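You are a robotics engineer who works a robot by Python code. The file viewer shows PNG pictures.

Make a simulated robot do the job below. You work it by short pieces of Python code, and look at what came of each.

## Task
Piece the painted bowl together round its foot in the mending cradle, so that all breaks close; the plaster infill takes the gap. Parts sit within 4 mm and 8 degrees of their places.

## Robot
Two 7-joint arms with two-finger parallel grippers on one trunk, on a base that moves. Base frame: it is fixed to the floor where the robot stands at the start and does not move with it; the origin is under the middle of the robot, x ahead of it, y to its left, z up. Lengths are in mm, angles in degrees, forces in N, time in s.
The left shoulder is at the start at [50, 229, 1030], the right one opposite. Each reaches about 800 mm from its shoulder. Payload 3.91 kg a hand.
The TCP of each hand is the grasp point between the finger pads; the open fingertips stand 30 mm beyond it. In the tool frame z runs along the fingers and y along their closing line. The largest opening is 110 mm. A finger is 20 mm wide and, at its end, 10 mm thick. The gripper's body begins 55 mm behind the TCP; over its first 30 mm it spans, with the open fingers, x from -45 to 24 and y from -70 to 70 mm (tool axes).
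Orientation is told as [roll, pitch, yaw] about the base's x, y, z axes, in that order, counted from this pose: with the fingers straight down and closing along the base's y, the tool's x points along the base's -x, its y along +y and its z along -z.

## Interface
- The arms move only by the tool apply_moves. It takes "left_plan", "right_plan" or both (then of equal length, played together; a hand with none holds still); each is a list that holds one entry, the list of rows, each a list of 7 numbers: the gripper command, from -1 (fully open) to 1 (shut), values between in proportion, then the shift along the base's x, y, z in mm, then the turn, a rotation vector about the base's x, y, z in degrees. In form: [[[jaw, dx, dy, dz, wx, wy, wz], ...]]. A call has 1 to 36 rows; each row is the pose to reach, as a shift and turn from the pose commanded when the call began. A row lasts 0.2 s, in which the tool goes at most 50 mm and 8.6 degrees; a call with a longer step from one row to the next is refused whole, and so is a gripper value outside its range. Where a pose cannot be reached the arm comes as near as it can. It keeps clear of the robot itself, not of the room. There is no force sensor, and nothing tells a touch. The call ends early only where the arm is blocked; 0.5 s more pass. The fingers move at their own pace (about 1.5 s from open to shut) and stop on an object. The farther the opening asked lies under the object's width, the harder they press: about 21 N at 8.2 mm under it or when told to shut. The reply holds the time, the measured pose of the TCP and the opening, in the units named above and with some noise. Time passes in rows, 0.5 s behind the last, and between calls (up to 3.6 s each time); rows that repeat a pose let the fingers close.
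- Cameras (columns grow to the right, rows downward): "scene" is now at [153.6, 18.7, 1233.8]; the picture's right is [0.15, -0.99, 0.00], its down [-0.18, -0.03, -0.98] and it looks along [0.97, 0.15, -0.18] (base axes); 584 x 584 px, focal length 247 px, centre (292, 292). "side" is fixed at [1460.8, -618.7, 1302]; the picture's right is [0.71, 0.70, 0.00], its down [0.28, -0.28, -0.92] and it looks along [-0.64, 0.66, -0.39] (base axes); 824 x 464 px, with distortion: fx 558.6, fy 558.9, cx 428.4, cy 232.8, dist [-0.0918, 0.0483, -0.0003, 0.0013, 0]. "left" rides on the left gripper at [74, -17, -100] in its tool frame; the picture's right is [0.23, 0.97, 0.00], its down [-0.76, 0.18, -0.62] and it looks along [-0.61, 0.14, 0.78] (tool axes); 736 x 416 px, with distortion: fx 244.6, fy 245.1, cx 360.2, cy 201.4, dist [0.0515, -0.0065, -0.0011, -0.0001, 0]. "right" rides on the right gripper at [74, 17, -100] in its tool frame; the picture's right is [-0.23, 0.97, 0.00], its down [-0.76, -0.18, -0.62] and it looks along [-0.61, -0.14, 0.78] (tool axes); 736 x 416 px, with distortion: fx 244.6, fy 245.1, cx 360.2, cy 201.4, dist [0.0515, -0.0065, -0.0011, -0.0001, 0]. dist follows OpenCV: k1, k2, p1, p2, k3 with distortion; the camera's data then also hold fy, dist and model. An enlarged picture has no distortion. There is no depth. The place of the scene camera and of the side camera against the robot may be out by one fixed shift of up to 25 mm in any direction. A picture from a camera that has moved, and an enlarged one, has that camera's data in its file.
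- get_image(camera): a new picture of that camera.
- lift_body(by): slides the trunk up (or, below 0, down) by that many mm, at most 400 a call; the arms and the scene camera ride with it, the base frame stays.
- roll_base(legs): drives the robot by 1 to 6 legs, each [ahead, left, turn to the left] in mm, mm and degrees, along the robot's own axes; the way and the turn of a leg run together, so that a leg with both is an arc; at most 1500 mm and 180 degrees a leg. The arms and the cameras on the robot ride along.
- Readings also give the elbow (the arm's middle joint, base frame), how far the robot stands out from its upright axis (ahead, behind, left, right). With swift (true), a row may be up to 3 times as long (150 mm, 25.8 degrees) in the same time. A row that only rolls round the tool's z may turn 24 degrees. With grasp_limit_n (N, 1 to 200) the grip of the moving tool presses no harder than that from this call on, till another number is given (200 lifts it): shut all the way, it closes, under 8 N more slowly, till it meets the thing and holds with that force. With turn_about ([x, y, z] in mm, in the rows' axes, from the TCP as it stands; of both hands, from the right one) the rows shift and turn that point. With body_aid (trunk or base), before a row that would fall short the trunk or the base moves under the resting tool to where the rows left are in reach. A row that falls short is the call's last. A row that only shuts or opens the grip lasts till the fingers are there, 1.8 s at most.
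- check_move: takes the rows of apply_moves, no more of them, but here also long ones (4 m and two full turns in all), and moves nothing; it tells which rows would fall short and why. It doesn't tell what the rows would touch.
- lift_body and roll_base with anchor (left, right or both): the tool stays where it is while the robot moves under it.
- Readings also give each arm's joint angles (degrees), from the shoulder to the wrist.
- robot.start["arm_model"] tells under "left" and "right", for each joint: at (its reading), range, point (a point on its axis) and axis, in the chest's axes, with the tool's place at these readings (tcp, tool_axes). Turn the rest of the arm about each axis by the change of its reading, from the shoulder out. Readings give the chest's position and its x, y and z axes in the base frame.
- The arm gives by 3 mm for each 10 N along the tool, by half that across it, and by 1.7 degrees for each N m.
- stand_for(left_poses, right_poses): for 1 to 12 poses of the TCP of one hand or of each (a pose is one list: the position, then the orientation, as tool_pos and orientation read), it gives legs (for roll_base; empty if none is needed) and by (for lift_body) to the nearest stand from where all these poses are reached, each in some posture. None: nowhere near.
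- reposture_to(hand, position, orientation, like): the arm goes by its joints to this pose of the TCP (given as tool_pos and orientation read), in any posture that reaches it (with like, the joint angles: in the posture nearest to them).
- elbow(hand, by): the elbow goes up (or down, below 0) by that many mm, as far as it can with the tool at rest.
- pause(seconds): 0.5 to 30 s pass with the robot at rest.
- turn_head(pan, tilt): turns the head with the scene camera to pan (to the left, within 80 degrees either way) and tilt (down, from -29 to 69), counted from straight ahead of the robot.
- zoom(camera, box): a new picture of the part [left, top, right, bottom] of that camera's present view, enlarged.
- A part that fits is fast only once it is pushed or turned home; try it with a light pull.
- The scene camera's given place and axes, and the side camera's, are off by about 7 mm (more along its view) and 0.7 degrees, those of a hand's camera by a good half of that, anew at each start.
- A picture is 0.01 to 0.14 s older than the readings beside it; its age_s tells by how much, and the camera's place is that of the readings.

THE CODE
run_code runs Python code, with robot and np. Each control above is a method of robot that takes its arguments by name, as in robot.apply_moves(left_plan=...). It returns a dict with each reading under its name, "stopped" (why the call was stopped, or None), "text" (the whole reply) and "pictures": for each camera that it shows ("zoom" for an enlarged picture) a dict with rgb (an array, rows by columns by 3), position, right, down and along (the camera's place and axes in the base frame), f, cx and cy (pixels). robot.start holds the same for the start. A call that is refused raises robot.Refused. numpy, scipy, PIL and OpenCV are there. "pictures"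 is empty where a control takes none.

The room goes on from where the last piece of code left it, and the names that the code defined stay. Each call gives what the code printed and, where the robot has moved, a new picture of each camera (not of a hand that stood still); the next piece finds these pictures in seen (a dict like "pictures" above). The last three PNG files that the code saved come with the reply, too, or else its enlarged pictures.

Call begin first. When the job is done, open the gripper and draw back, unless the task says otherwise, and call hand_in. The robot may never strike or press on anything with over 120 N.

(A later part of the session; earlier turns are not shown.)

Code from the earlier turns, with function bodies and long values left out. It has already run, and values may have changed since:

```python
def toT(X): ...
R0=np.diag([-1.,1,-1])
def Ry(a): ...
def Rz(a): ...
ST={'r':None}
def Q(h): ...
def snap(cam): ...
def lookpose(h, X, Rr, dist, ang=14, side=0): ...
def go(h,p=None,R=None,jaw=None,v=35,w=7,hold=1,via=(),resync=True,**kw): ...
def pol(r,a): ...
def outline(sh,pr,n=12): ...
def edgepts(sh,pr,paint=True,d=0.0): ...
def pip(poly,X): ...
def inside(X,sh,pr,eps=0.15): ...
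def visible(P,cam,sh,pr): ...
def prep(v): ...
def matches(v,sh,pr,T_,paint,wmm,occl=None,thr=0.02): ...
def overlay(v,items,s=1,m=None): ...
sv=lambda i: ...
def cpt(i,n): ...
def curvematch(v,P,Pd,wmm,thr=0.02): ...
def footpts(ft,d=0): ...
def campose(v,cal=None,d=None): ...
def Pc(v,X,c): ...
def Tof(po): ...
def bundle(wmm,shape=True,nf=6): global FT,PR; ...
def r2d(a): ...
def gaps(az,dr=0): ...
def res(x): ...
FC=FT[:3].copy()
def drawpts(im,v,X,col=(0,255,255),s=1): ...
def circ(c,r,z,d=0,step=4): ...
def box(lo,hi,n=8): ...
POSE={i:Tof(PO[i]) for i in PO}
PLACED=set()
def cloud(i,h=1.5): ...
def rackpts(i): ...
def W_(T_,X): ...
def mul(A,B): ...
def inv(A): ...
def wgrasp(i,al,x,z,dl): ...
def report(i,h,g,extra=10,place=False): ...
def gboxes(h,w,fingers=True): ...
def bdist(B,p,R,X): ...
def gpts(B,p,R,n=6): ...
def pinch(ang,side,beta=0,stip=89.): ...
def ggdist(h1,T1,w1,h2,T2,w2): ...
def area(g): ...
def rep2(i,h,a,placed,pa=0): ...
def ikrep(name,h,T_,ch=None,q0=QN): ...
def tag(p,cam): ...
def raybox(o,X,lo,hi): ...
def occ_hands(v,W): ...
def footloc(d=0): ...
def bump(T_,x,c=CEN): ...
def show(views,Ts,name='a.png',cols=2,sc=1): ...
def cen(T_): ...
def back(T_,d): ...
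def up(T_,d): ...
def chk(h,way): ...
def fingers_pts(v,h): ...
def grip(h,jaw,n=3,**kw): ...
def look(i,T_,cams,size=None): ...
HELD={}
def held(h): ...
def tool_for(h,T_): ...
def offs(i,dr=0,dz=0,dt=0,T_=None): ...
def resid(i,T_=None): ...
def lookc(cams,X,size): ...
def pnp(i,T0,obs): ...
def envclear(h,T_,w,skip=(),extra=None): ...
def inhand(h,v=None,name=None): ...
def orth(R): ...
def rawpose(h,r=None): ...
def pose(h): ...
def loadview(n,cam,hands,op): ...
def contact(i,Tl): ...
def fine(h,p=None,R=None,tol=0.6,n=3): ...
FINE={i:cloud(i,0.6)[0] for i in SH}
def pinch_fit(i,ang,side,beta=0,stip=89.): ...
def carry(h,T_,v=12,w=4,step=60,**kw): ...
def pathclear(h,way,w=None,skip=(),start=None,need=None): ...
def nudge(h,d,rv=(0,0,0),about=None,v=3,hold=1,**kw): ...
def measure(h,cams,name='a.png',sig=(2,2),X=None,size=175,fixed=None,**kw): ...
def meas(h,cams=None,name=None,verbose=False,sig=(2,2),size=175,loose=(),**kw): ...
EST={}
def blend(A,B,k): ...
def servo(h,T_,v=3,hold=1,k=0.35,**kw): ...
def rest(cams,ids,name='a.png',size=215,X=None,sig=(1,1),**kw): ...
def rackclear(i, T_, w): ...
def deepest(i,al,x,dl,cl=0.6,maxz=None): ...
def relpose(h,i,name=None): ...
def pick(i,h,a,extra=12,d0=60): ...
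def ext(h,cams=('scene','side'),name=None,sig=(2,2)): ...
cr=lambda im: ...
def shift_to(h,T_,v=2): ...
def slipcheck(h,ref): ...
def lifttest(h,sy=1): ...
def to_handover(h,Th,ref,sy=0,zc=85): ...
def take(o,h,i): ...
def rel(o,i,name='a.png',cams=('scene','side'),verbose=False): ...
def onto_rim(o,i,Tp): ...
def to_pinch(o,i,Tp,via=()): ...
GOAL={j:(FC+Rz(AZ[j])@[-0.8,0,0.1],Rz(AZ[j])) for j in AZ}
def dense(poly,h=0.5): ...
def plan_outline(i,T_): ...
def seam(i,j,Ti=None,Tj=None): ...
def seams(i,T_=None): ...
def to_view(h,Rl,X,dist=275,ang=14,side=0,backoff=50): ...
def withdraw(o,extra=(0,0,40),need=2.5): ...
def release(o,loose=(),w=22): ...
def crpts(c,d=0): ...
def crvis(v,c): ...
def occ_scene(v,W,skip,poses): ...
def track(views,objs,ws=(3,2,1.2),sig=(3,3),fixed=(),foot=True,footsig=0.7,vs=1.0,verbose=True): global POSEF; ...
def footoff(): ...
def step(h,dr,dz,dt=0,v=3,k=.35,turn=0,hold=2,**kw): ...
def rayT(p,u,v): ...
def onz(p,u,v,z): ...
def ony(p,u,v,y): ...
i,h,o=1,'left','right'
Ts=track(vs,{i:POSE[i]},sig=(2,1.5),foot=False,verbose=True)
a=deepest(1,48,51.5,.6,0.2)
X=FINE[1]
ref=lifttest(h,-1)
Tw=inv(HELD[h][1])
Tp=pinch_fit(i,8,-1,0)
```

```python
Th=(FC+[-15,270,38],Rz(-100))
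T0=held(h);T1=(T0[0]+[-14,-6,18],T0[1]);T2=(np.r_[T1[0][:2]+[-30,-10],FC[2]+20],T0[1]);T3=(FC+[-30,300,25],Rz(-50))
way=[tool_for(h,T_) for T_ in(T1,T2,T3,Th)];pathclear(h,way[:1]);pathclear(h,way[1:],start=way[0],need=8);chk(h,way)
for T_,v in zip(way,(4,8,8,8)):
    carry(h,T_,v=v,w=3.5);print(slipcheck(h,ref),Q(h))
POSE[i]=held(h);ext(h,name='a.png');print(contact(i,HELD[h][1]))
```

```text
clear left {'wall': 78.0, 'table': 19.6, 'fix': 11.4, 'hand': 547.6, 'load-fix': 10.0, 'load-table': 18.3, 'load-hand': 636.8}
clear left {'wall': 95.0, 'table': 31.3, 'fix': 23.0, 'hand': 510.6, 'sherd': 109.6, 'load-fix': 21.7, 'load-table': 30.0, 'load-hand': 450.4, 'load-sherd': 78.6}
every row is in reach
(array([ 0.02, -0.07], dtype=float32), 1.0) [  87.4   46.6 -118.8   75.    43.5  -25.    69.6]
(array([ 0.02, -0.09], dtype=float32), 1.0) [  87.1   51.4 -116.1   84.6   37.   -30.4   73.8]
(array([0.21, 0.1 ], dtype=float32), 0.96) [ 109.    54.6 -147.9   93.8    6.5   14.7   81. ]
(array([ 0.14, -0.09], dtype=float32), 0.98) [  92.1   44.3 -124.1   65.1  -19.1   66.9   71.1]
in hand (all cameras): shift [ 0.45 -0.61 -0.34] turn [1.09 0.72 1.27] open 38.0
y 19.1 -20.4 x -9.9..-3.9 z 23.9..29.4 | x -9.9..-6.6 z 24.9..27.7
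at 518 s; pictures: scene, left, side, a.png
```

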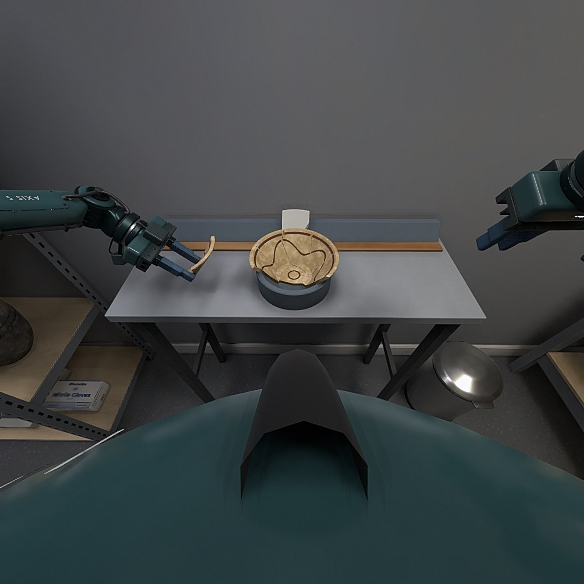

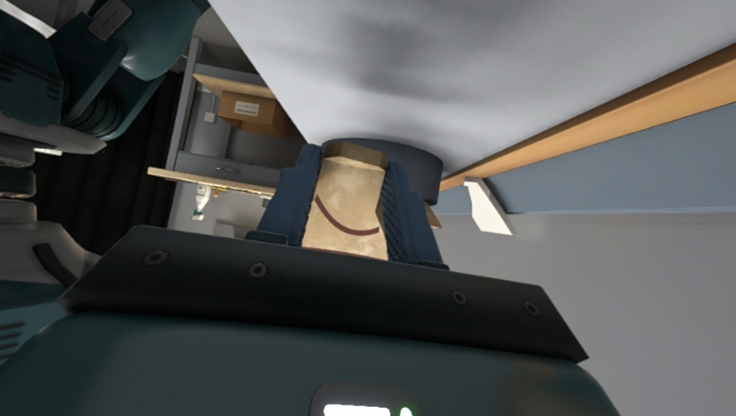

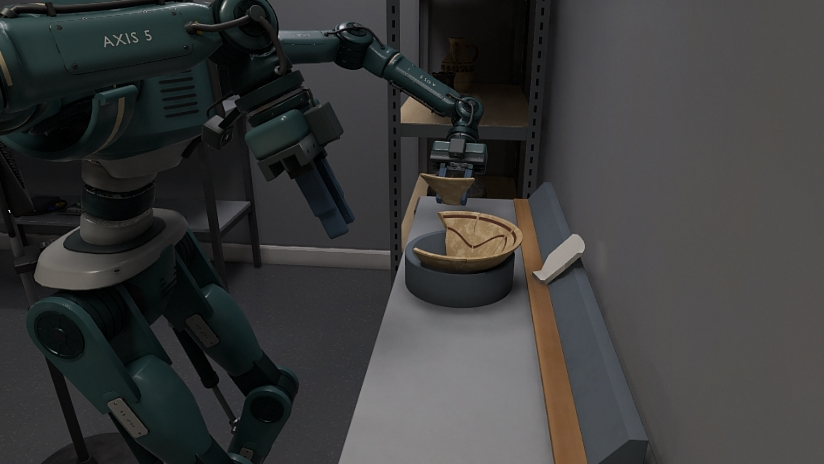

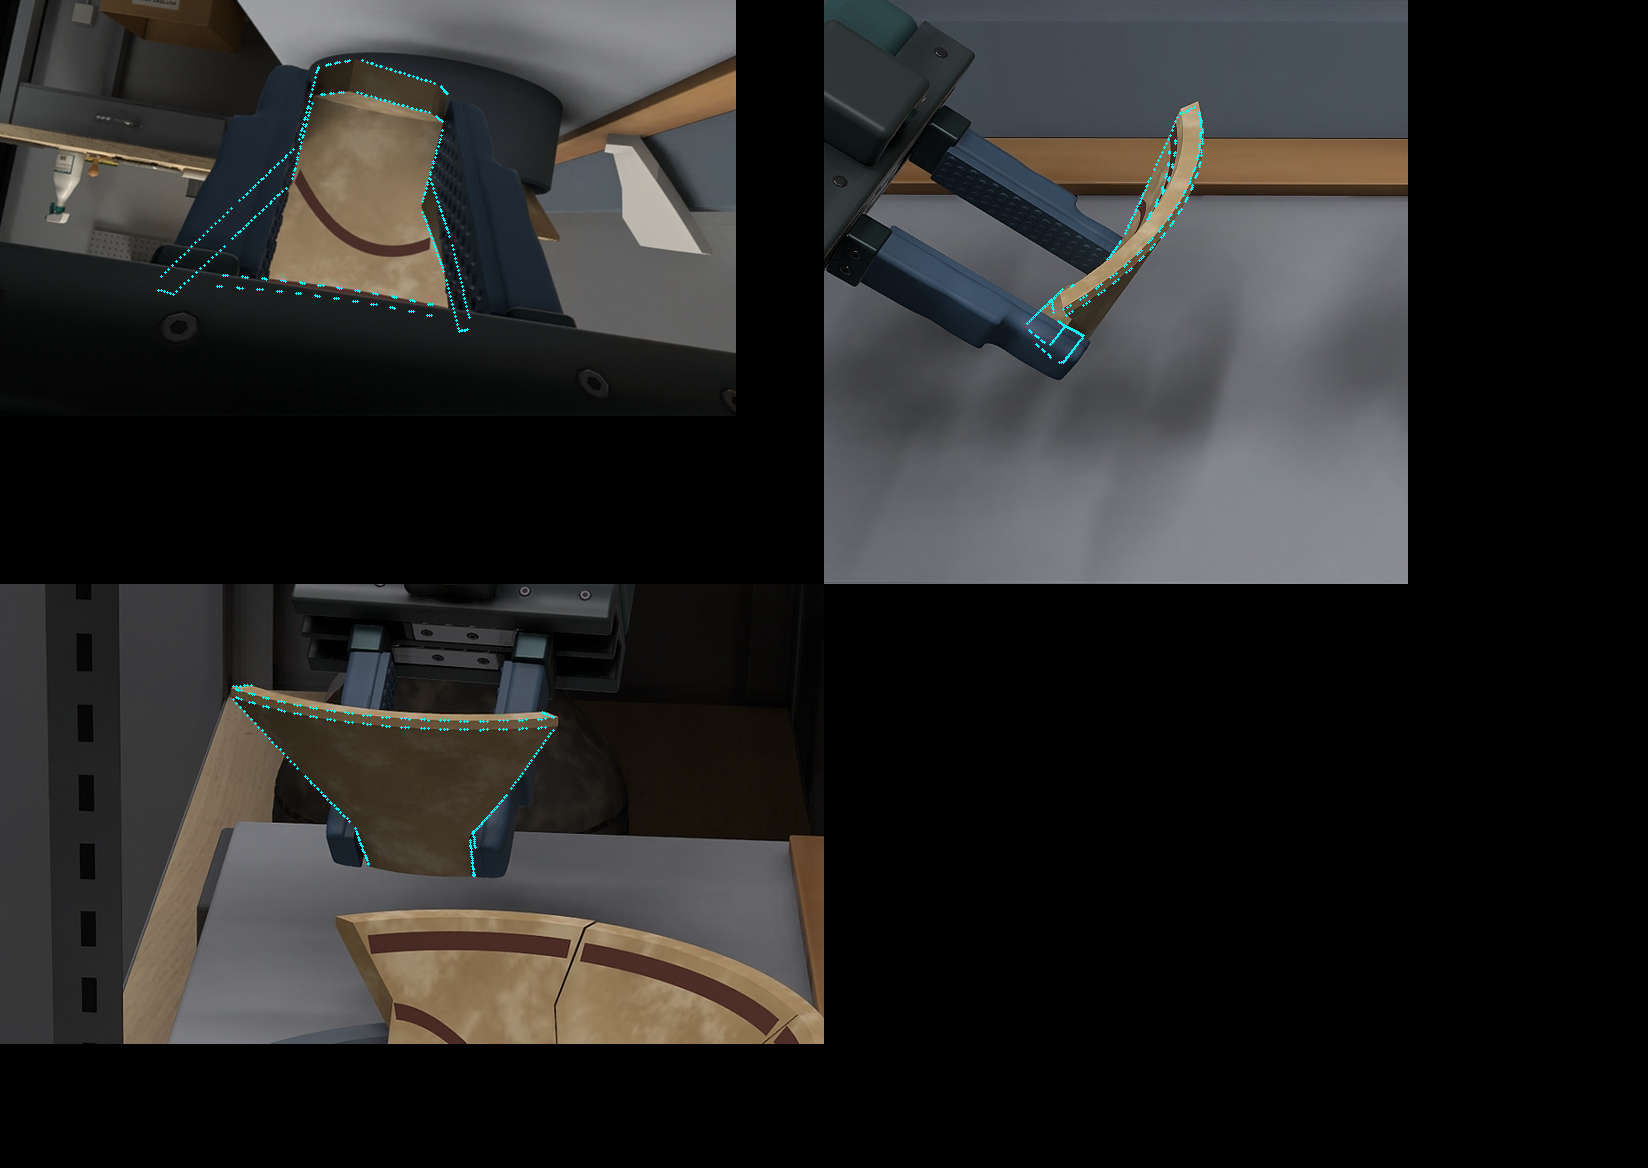

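```python
e=to_pinch(o,i,Tp)
```

```text
clear right {'wall': 207.4, 'table': 126.1, 'fix': 86.8, 'hand': 73.5, 'sherd': 22.6}
every row is in reach
clear right {'wall': 205.5, 'table': 93.0, 'fix': 74.3, 'hand': 43.6, 'sherd': 10.1}
in line with the pads: y -6.2..1.7, z from 51.5
in line with the pads: y -3.3..4.6, z from 18.7
in line with the pads: y -3.2..4.6, z from 7.5
pinch error [-0.04  0.67  0.24] [ 0.03 -0.11  0.65] q [ 84.7   0.  -95.3  62.1 107.1 -48.3  57. ]
at 527 s; pictures: scene, right, side, a.png
```

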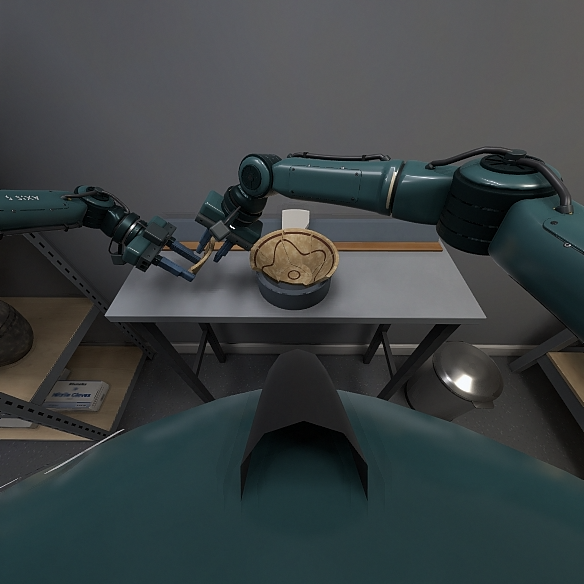

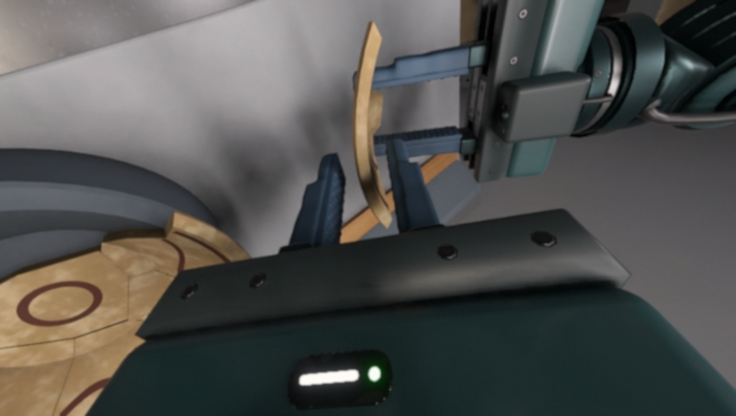

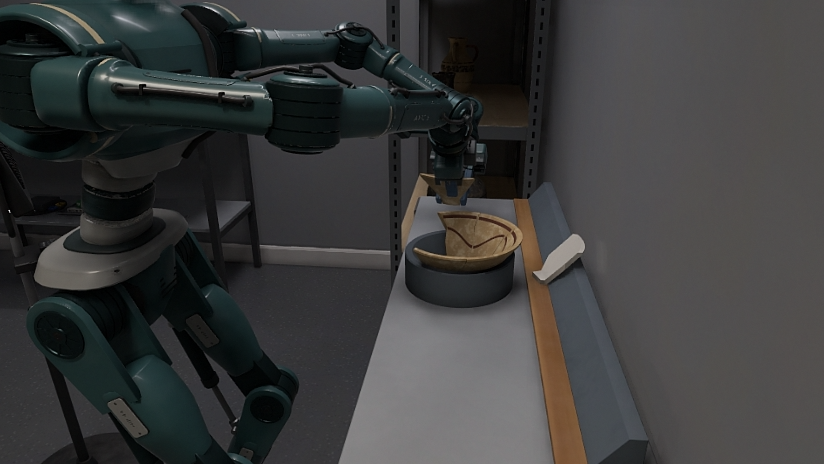

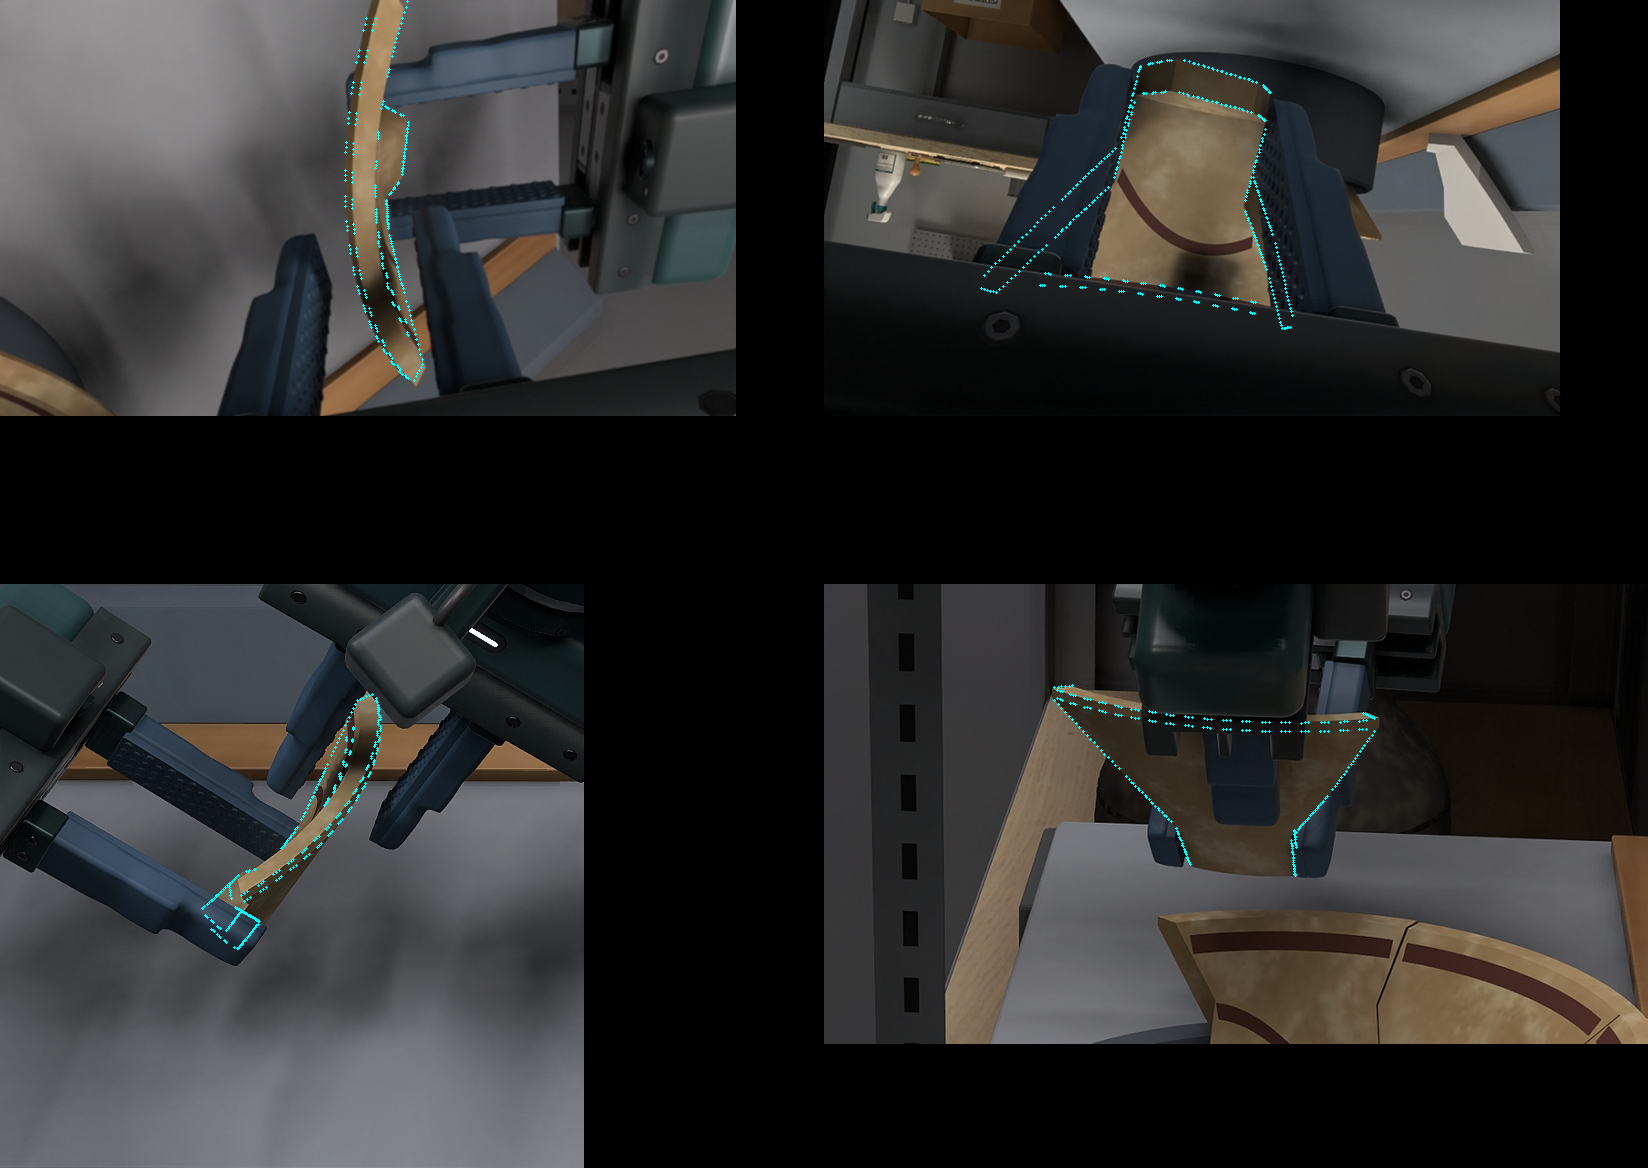

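```python
if e<2.5: take(o,h,i)
p,R=pose(h);way=[(p-R[:,2]*45,R),(p-R[:,2]*55+[0,0,70],R)]
pathclear(h,way[:1],need=3);pathclear(h,way[1:],start=way[0],w=54,need=10)
go(h,*way[0],v=10);go(h,*way[1],v=20)
ext(o,name='a.png');refo=snap(o)['rgb']
T0=held(o);way=[tool_for(o,T_) for T_ in((T0[0]+[0,-20,60],T0[1]),(FC+[-10,100,98],Rz(-135)),offs(i,22,85,-10),offs(i,7,42,-6))]
for T_ in way: ikrep('way',o,T_,q0=Q(o))
pathclear(o,way);chk(o,way)
X=cen(GOAL[i])*0.62+FC*0.38
for yaw,pit in((-80,-28),(-100,-28),(-120,-28),(-110,-35)):
    Rl=Rz(yaw)@Ry(pit)@R0;Tv=(lookpose(h,X,Rl,280,14,0),Rl);ikrep('view %d'%yaw,h,Tv,q0=Q(h));print(Tv[0].round(),ggdist(h,Tv,110,o,way[-1],22).round(),envclear(h,Tv,110))
```

```text
pinch 7.9 giver 38.0 38.0
in line with the pads: y -3.3..4.5, z from 7.3
pinch now 7.8
clear left {'wall': 161.6, 'table': 61.3, 'fix': 113.5, 'hand': 43.9, 'sherd': 7.7}
clear left {'wall': 160.5, 'table': 94.5, 'fix': 130.6, 'hand': 50.3, 'sherd': 42.6}
in hand (all cameras): shift [ 0.76 -0.7  -2.21] turn [-0.52  0.03 -0.18] open 7.8
way            r [ 80.   3. -76.  68.  92. -63.  63.] err 0.0 marg 26 elbow [-182. -222. 1149.] wrist [ -29.   34. 1187.]
way            r [ 81.  29. -81. 111.  65. -64. 122.] err 0.0 marg 33 elbow [-211. -358. 1157.] wrist [-144.  -67. 1190.]
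way            r [  57.   25.  -62.  127.   36. -100.  148.] err 0.0 marg 15 elbow [-241. -339. 1047.] wrist [-226.  -68. 1177.]
way            r [ 46.  23. -58. 123.  27. -96. 140.] err 0.0 marg 19 elbow [-272. -331. 1001.] wrist [-211.  -68. 1134.]
clear right {'wall': 207.2, 'table': 102.9, 'fix': 48.4, 'hand': 69.4, 'sherd': 39.3, 'load-fix': 19.2, 'load-table': 58.1, 'load-sherd': 16.5, 'load-hand': 61.1}
every row is in reach
view -80       l [ 108.   34. -112.   94.  -61.   53.  149.] err 0.0 marg 23 elbow [-236.  390. 1273.] wrist [ -52.  160. 1214.]
[ -37.   72. 1046.] 49.0 {'wall': 193.5, 'table': 165.7, 'cradle': 110.1, 'rack': 179.8, 's6': 79.5}
view -100      l [  98.   28. -100.   77.  -58.   70.  122.] err 0.0 marg 45 elbow [-212.  361. 1232.] wrist [   5.  154. 1214.]
[ -11.   66. 1046.] 66.0 {'wall': 159.8, 'table': 165.7, 'cradle': 110.2, 'rack': 169.3, 's5': 82.4}
view -120      l [ 95.  16. -97.  55. -55.  84.  97.] err 0.0 marg 31 elbow [-190.  301. 1221.] wrist [  56.  129. 1214.]
[  12.   51. 1046.] 80.0 {'wall': 108.3, 'table': 165.7, 'cradle': 110.1, 'rack': 161.1, 's6': 80.0}
view -110      l [ 92.  25. -96.  64. -52.  77. 103.] err 0.0 marg 38 elbow [-204.  348. 1206.] wrist [  45.  179. 1191.]
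[   7.   77. 1036.] 86.0 {'wall': 125.4, 'table': 156.3, 'cradle': 100.7, 'rack': 154.8, 's6': 69.8}
at 534 s; pictures: scene, right, left, side, a.png
```

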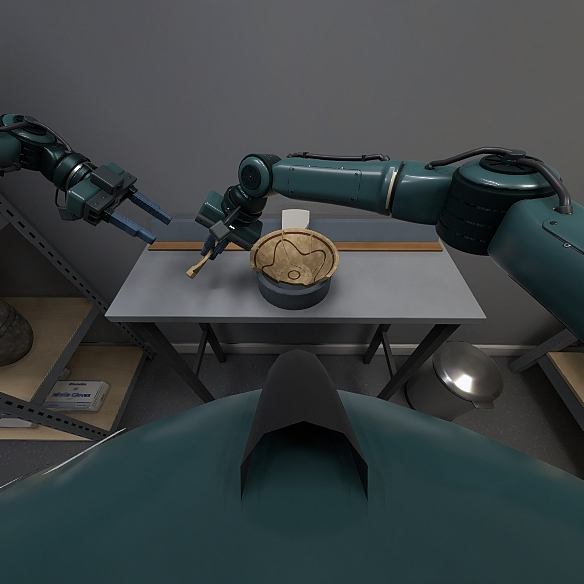

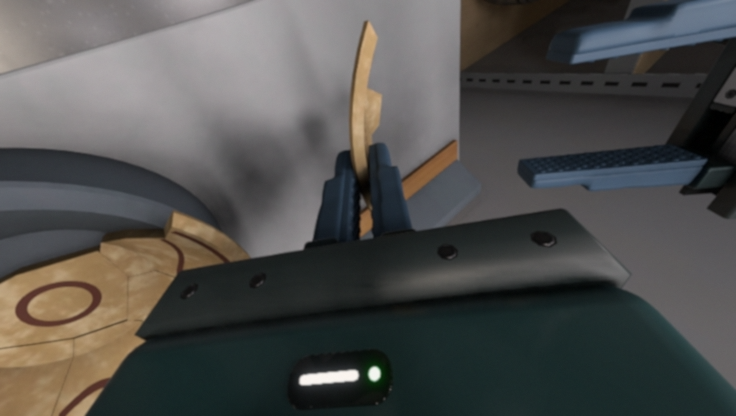

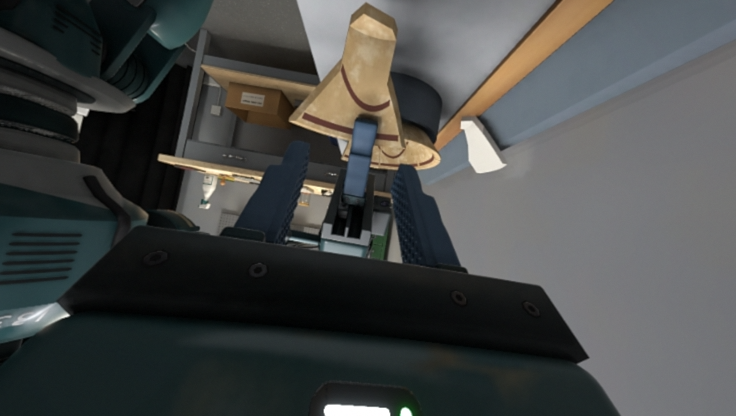

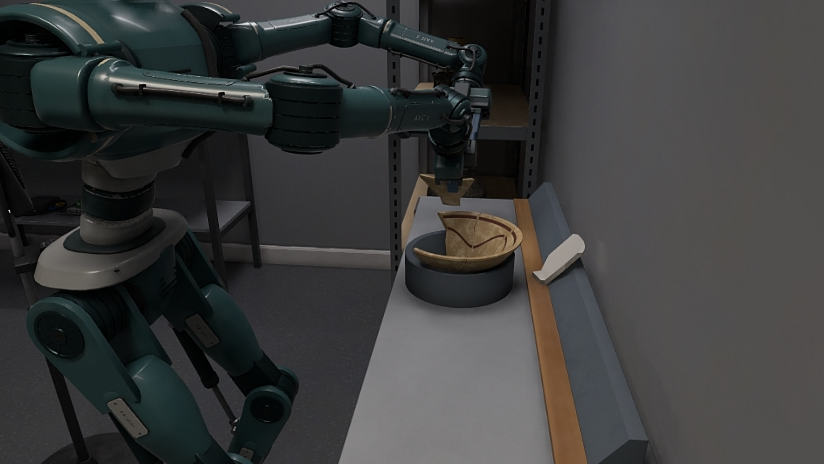

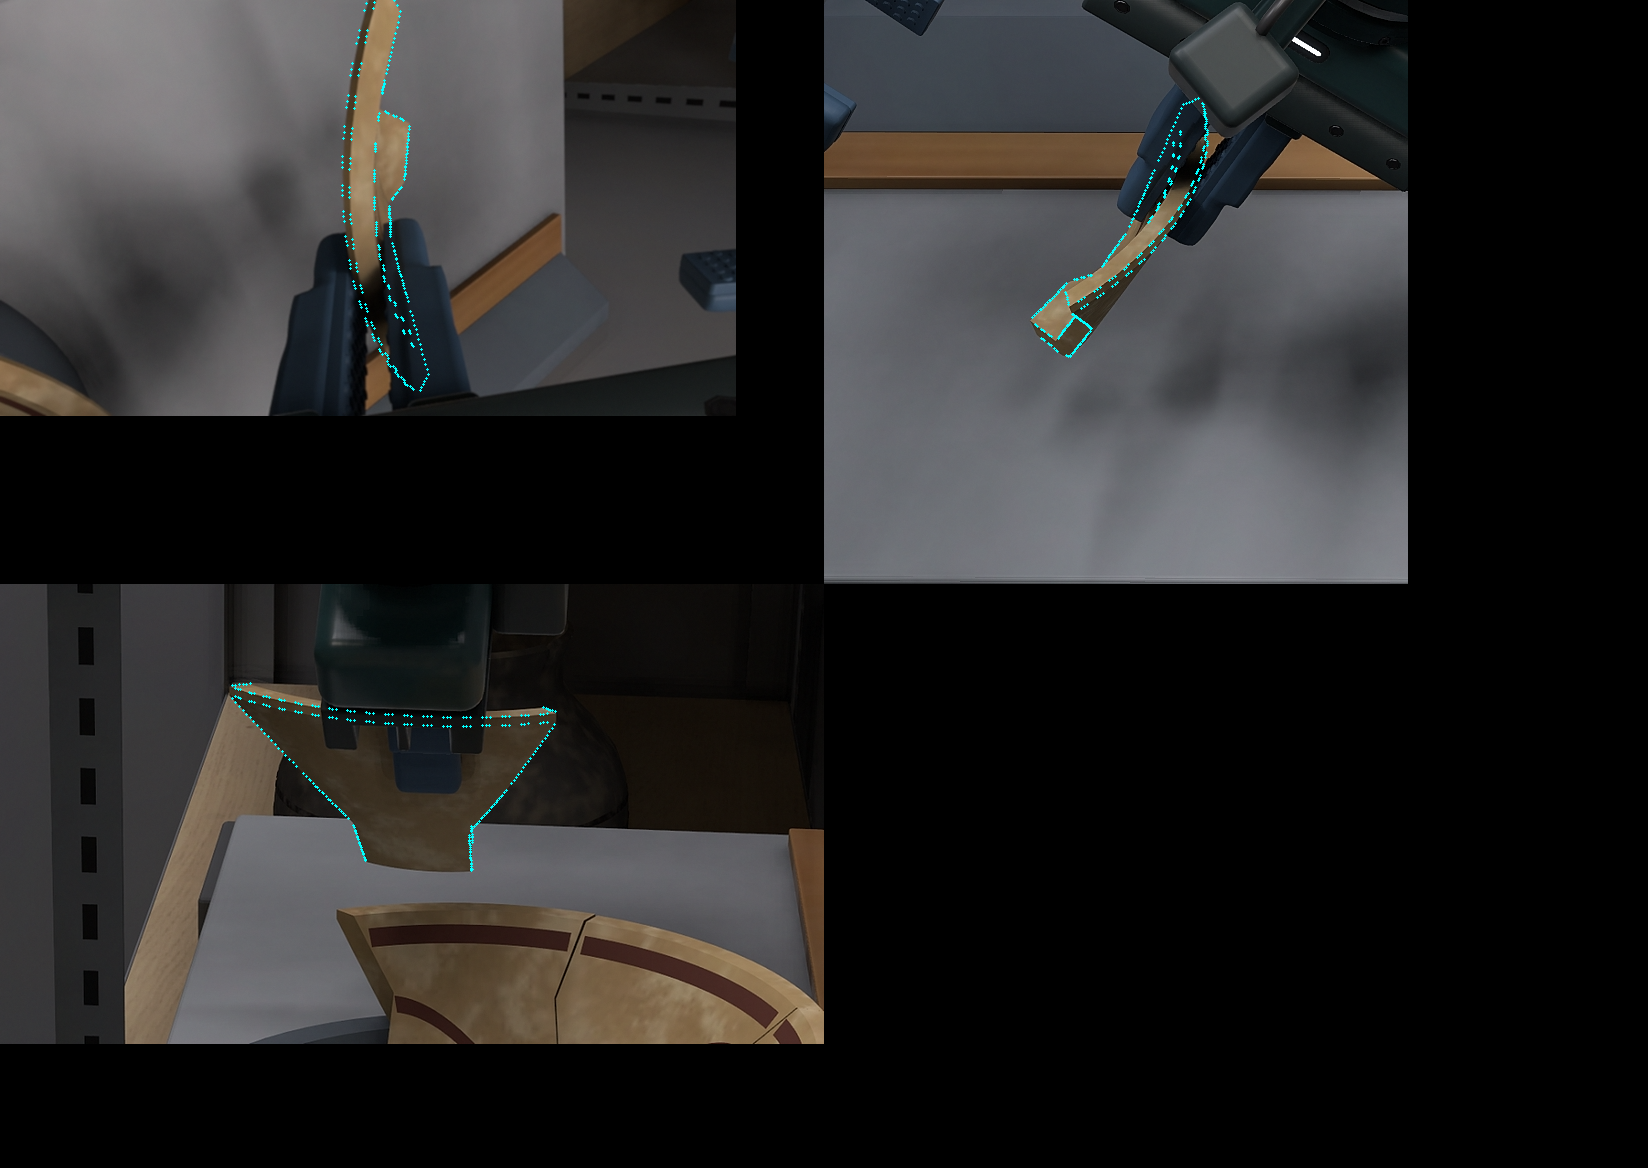

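```python
for T_,v in zip(way,(10,12,12,7)):
    carry(o,T_,v=v);print(slipcheck(o,refo),Q(o),toT(ST['r']['right_elbow']).round())
POSE[i]=held(o)
Rl=Rz(-110)@Ry(-33)@R0;Tv=(lookpose(h,X,Rl,280,14,0),Rl);p,R=pose(h);wv=[(p+[0,-60,50],R),Tv];chk(h,wv);pathclear(h,wv,w=110,need=15);go(h,*Tv,via=wv[:1],v=20,jaw=-1);print(Q(h))
meas(o,verbose=True,sig=(3,2),name='b.png'); EST.pop(o,None)
```

```text
(array([-0.74,  0.04], dtype=float32), 0.99) [ 90.1   4.1 -91.7  67.3 108.1 -53.4  60.1] [-179. -228. 1197.]
(array([ 0.06, -0.18], dtype=float32), 0.96) [ 105.3   27.6 -108.8  110.6   73.9  -43.4  131.7] [-215. -347. 1265.]
(array([-0.68,  0.69], dtype=float32), 0.85) [ 94.7  31.6 -98.8 127.2  51.5 -74.8 172.6] [-215. -369. 1217.]
(array([-0.76,  0.28], dtype=float32), 0.82) [ 77.4  31.3 -90.7 123.   40.6 -79.2 165.2] [-219. -367. 1141.]
every row is in reach
clear left {'wall': 129.2, 'table': 159.2, 'fix': 103.6, 'hand': 86.4, 'sherd': 60.3}
[ 107.7   19.4 -124.9   64.2  -26.4   67.7   93.1]
   left [ 0.15 -0.29  0.49 -0.03 -0.17  0.05]  1:92/96 2:82/94 3:88/98 5:56/72 6:35/48 7:68/83 foot:80/90 cradle:25/25
   scene [-0.31  0.18  0.21  0.01 -0.01  0.01]  1:39/44 2:17/23 3:0/1 5:46/48 6:55/57 7:14/15 foot:33/38 cradle:45/47
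   side [ 0.17  0.02  0.05 -0.    0.01  0.  ]  1:65/72 2:52/60 3:51/57 5:59/65 6:83/93 7:56/57 cradle:45/48
 obj 1 moved [ 0.2  -0.07 -2.04 -0.19  0.21 -0.19] sd [0.07 0.11 0.07 0.09 0.08 0.12]
 foot at [-0.91  0.31  0.  ] [0.07 0.08 0.32]
  s1 off: [ 7.8  -7.22 40.68] [ 0.45 -0.23 -0.54] unexpected [-0.17  0.12 -2.04] open 7.8
at 547 s; pictures: scene, right, left, side, b.png
```

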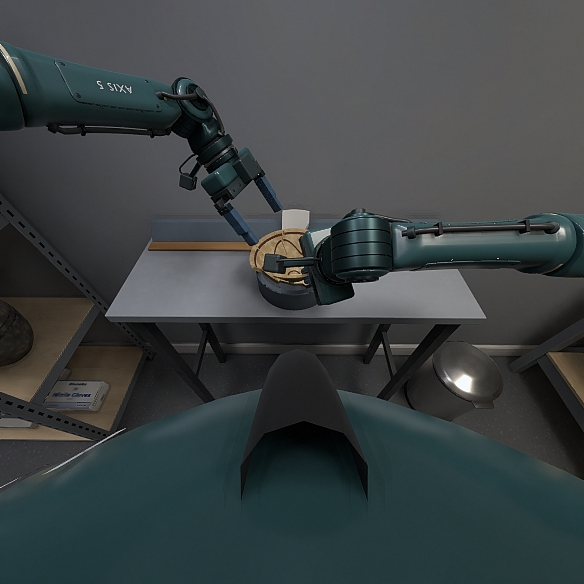

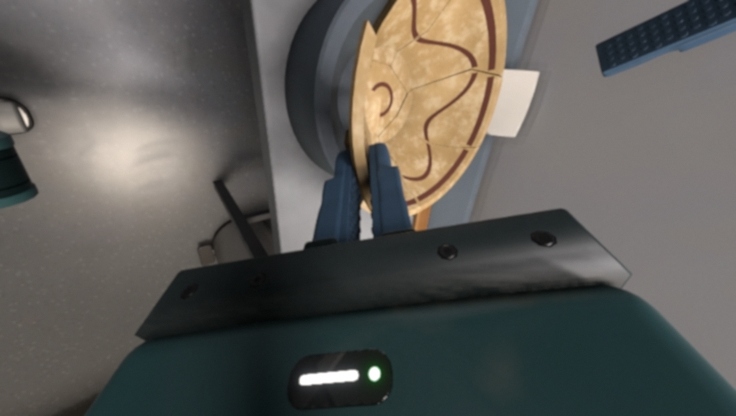

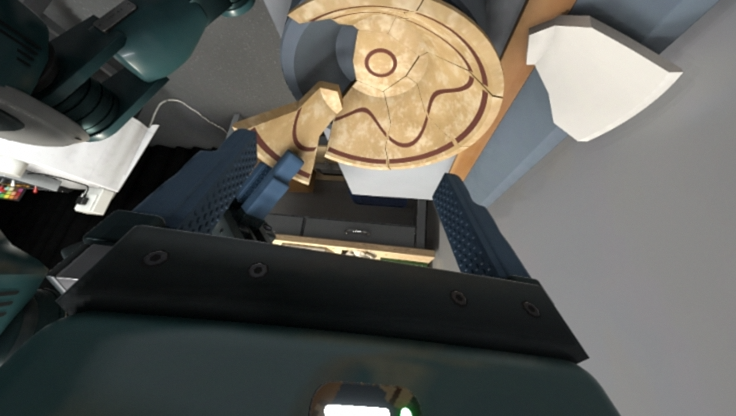

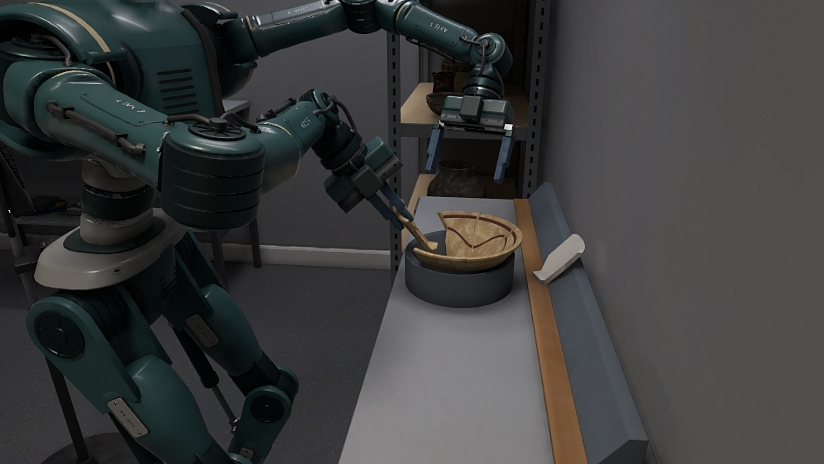

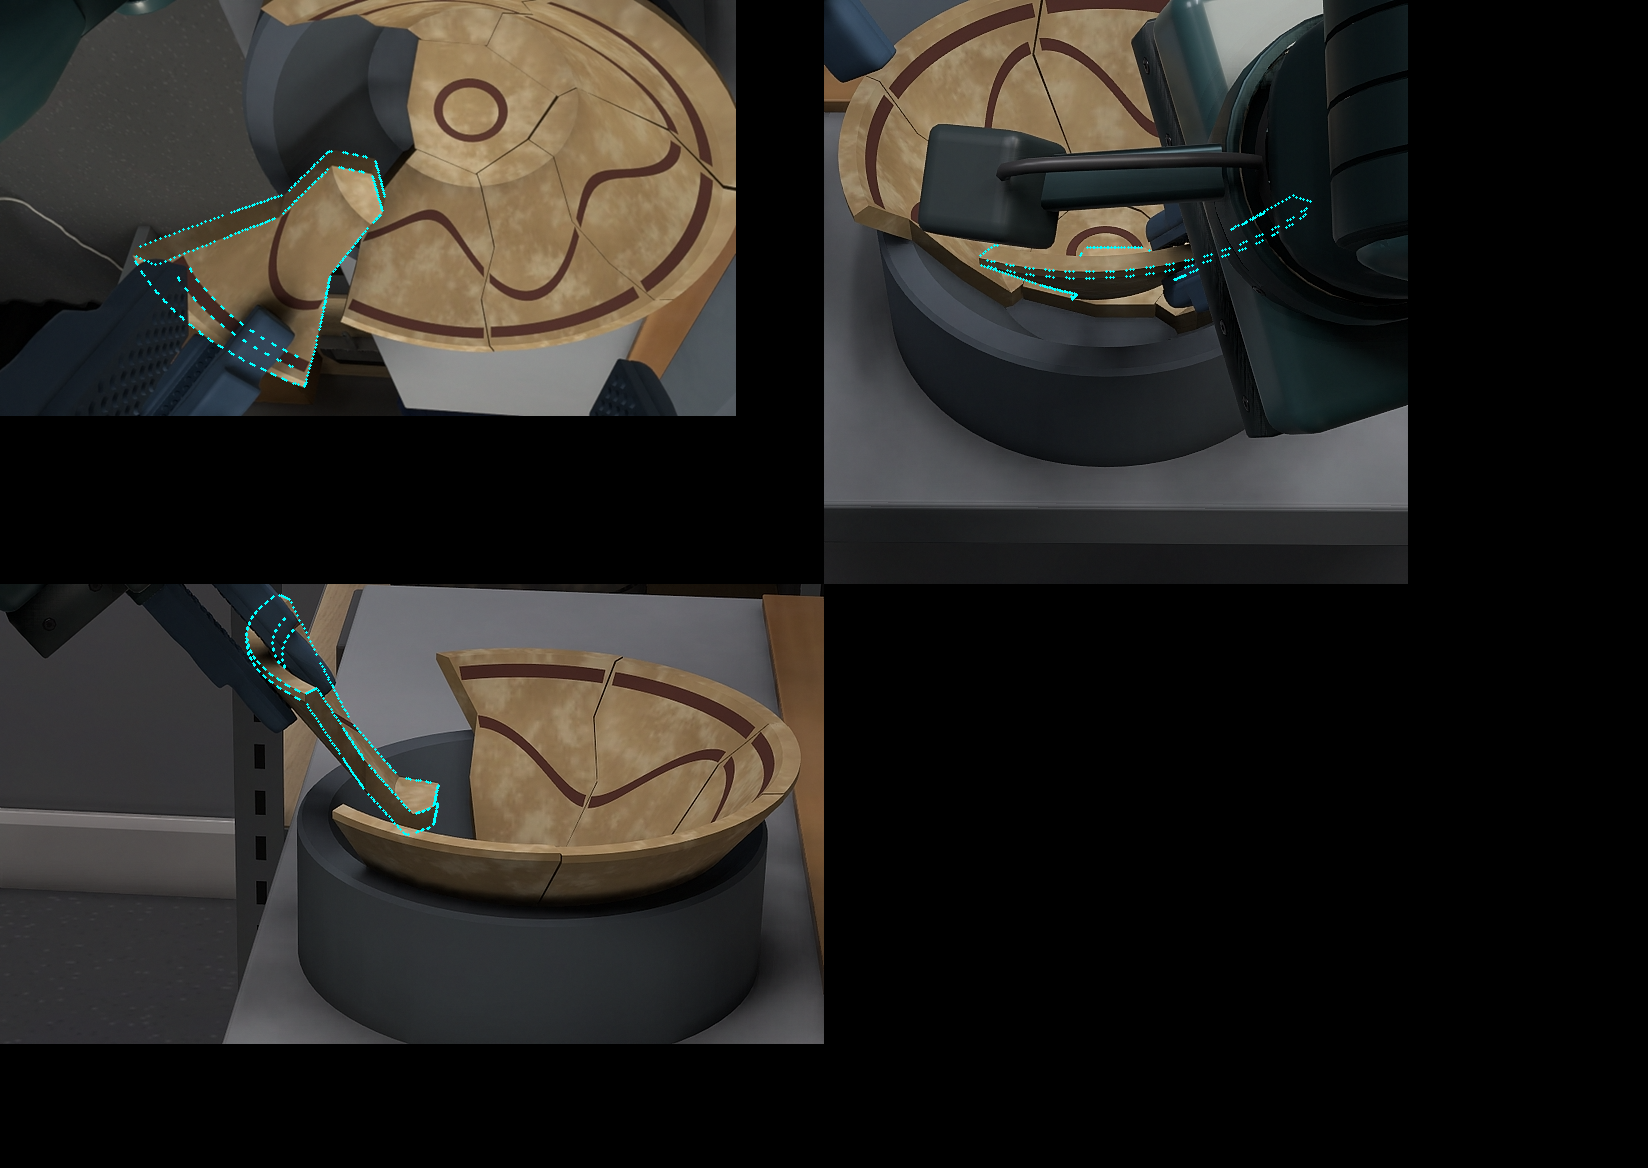

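```python
pathclear(o,[tool_for(o,offs(i,5.5,18,-4.5))],need=2)
step(o,5.5,18,-4.5,v=5,k=.5)
step(o,4.5,9,-3.3,k=.5,loose=[7])
step(o,3.0,4.5,-2.2,k=.5,loose=[7]);print(Q(o))
```

```text
clear right {'wall': 299.0, 'table': 80.6, 'fix': 26.5, 'hand': 79.1, 'sherd': 30.1, 'load-fix': 6.1, 'load-table': 34.1, 'load-sherd': 5.6, 'load-hand': 72.7}
  s1 off: [ 4.88 -4.06 18.31] [-0.04 -0.05  0.01] unexpected [-0.62  0.44  0.31] open 7.8
        gap to 7 [6.41 5.1  6.63 6.82] foot [-0.88  0.27  0.11]
   sherd 7 moved [-0.3  -0.1  -0.08] now [ 0.47 -0.15 -0.12] [ 0.11 -0.12  0.23]
  s1 off: [ 4.61 -2.31  8.91] [ 0.08 -0.01  0.05] unexpected [ 0.11  0.99 -0.09] open 7.8
        gap to 7 [4.57 3.37 5.09 5.27] foot [-0.87  0.19  0.16]
   sherd 7 moved [0.   0.14 0.06] now [ 0.33 -0.2  -0.05] [0.03 0.01 0.18]
  s1 off: [ 2.45 -2.92  4.88] [-0.11  0.52  0.05] unexpected [-0.55 -0.72  0.38] open 7.8
        gap to 7 [3.7  3.58 3.7  4.13] foot [-0.89  0.24  0.05]
[ 63.1  31.8 -82.  120.5  32.5 -79.8 156.7]
at 551 s; pictures: scene, right, side, 1971_zoom.png, 1973_zoom.png, 1975_zoom.png
```

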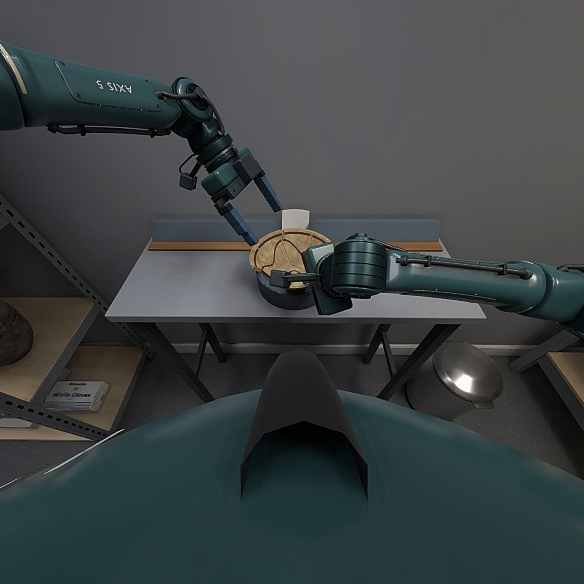

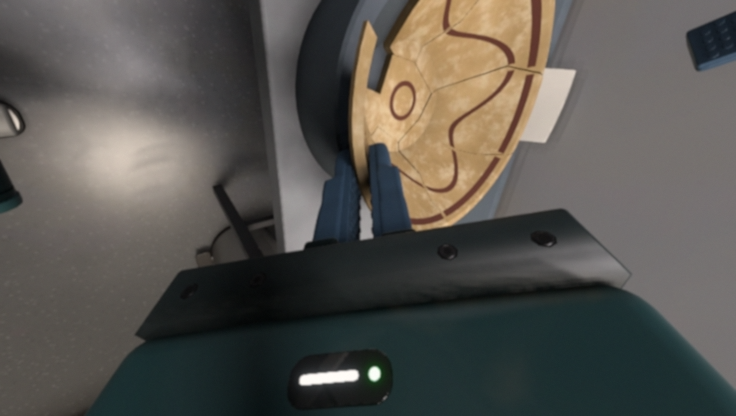

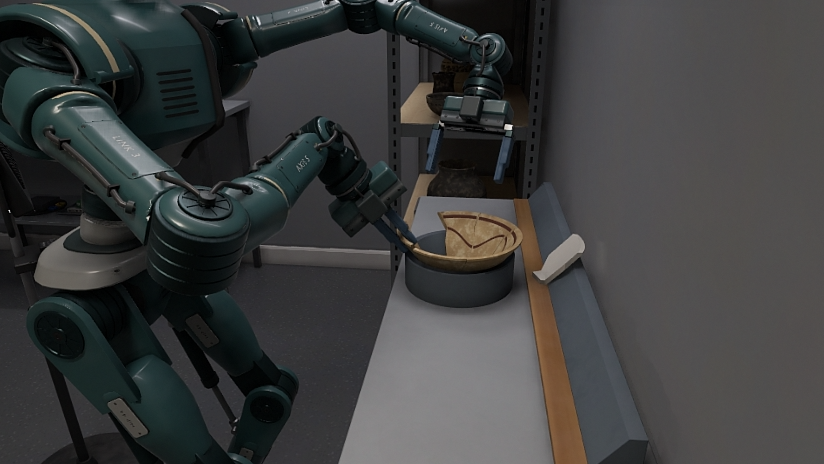

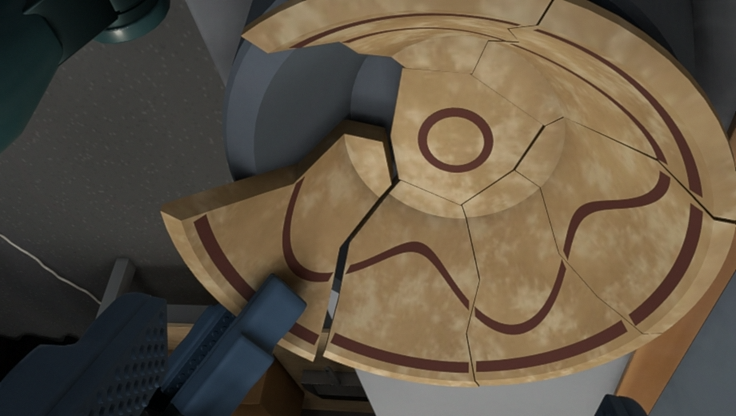

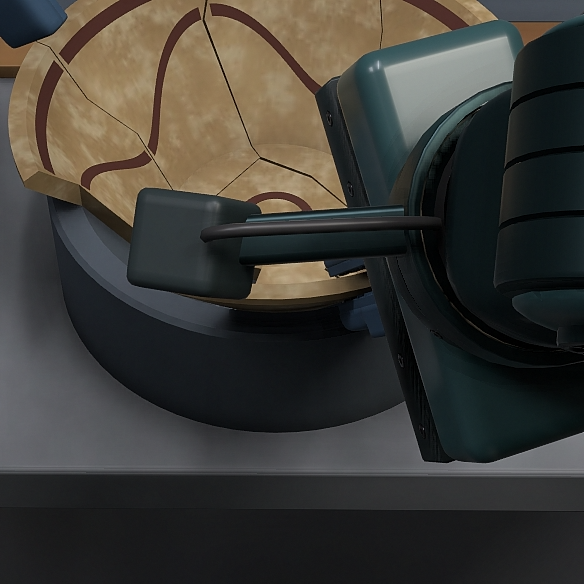

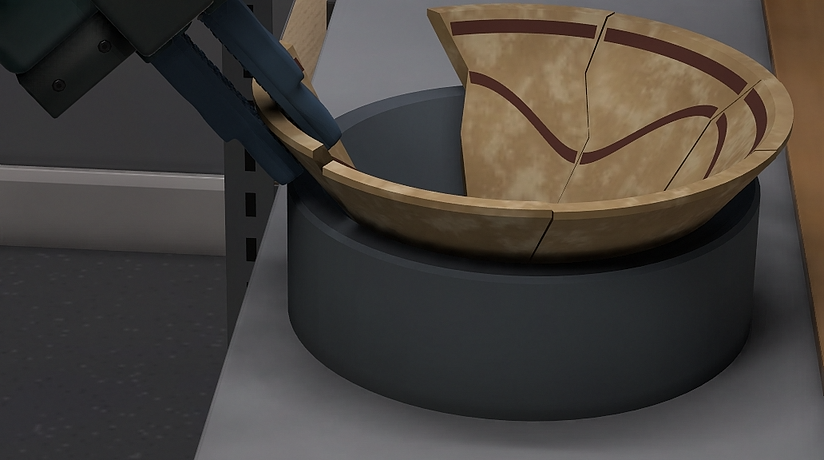

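```python
step(o,1.5,2.2,-1.0,loose=[7])
step(o,0.6,1.0,-0.1,loose=[7])
```

```text
sherd 7 moved [0.04 0.01 0.01] now [ 0.31 -0.17 -0.05] [0.04 0.04 0.15]
  s1 off: [ 1.24 -1.17  1.5 ] [0.05 0.09 0.09] unexpected [-0.26 -0.17 -0.7 ] open 7.8
        gap to 7 [1.67 1.68 1.69 1.97] foot [-0.82  0.27  0.41]
   sherd 7 moved [ 0.04 -0.17 -0.03] now [ 0.45 -0.06 -0.08] [ 0.08 -0.03  0.13]
  s1 off: [ 0.74 -0.79  0.98] [ 0.05 -0.17 -0.02] unexpected [ 0.14 -0.69 -0.02] open 7.8
        gap to 7 [1.32 1.43 1.19 1.42] foot [-0.68  0.15  0.66]
at 553 s; pictures: scene, right, side, 1988_zoom.png, 1990_zoom.png, 1992_zoom.png
```

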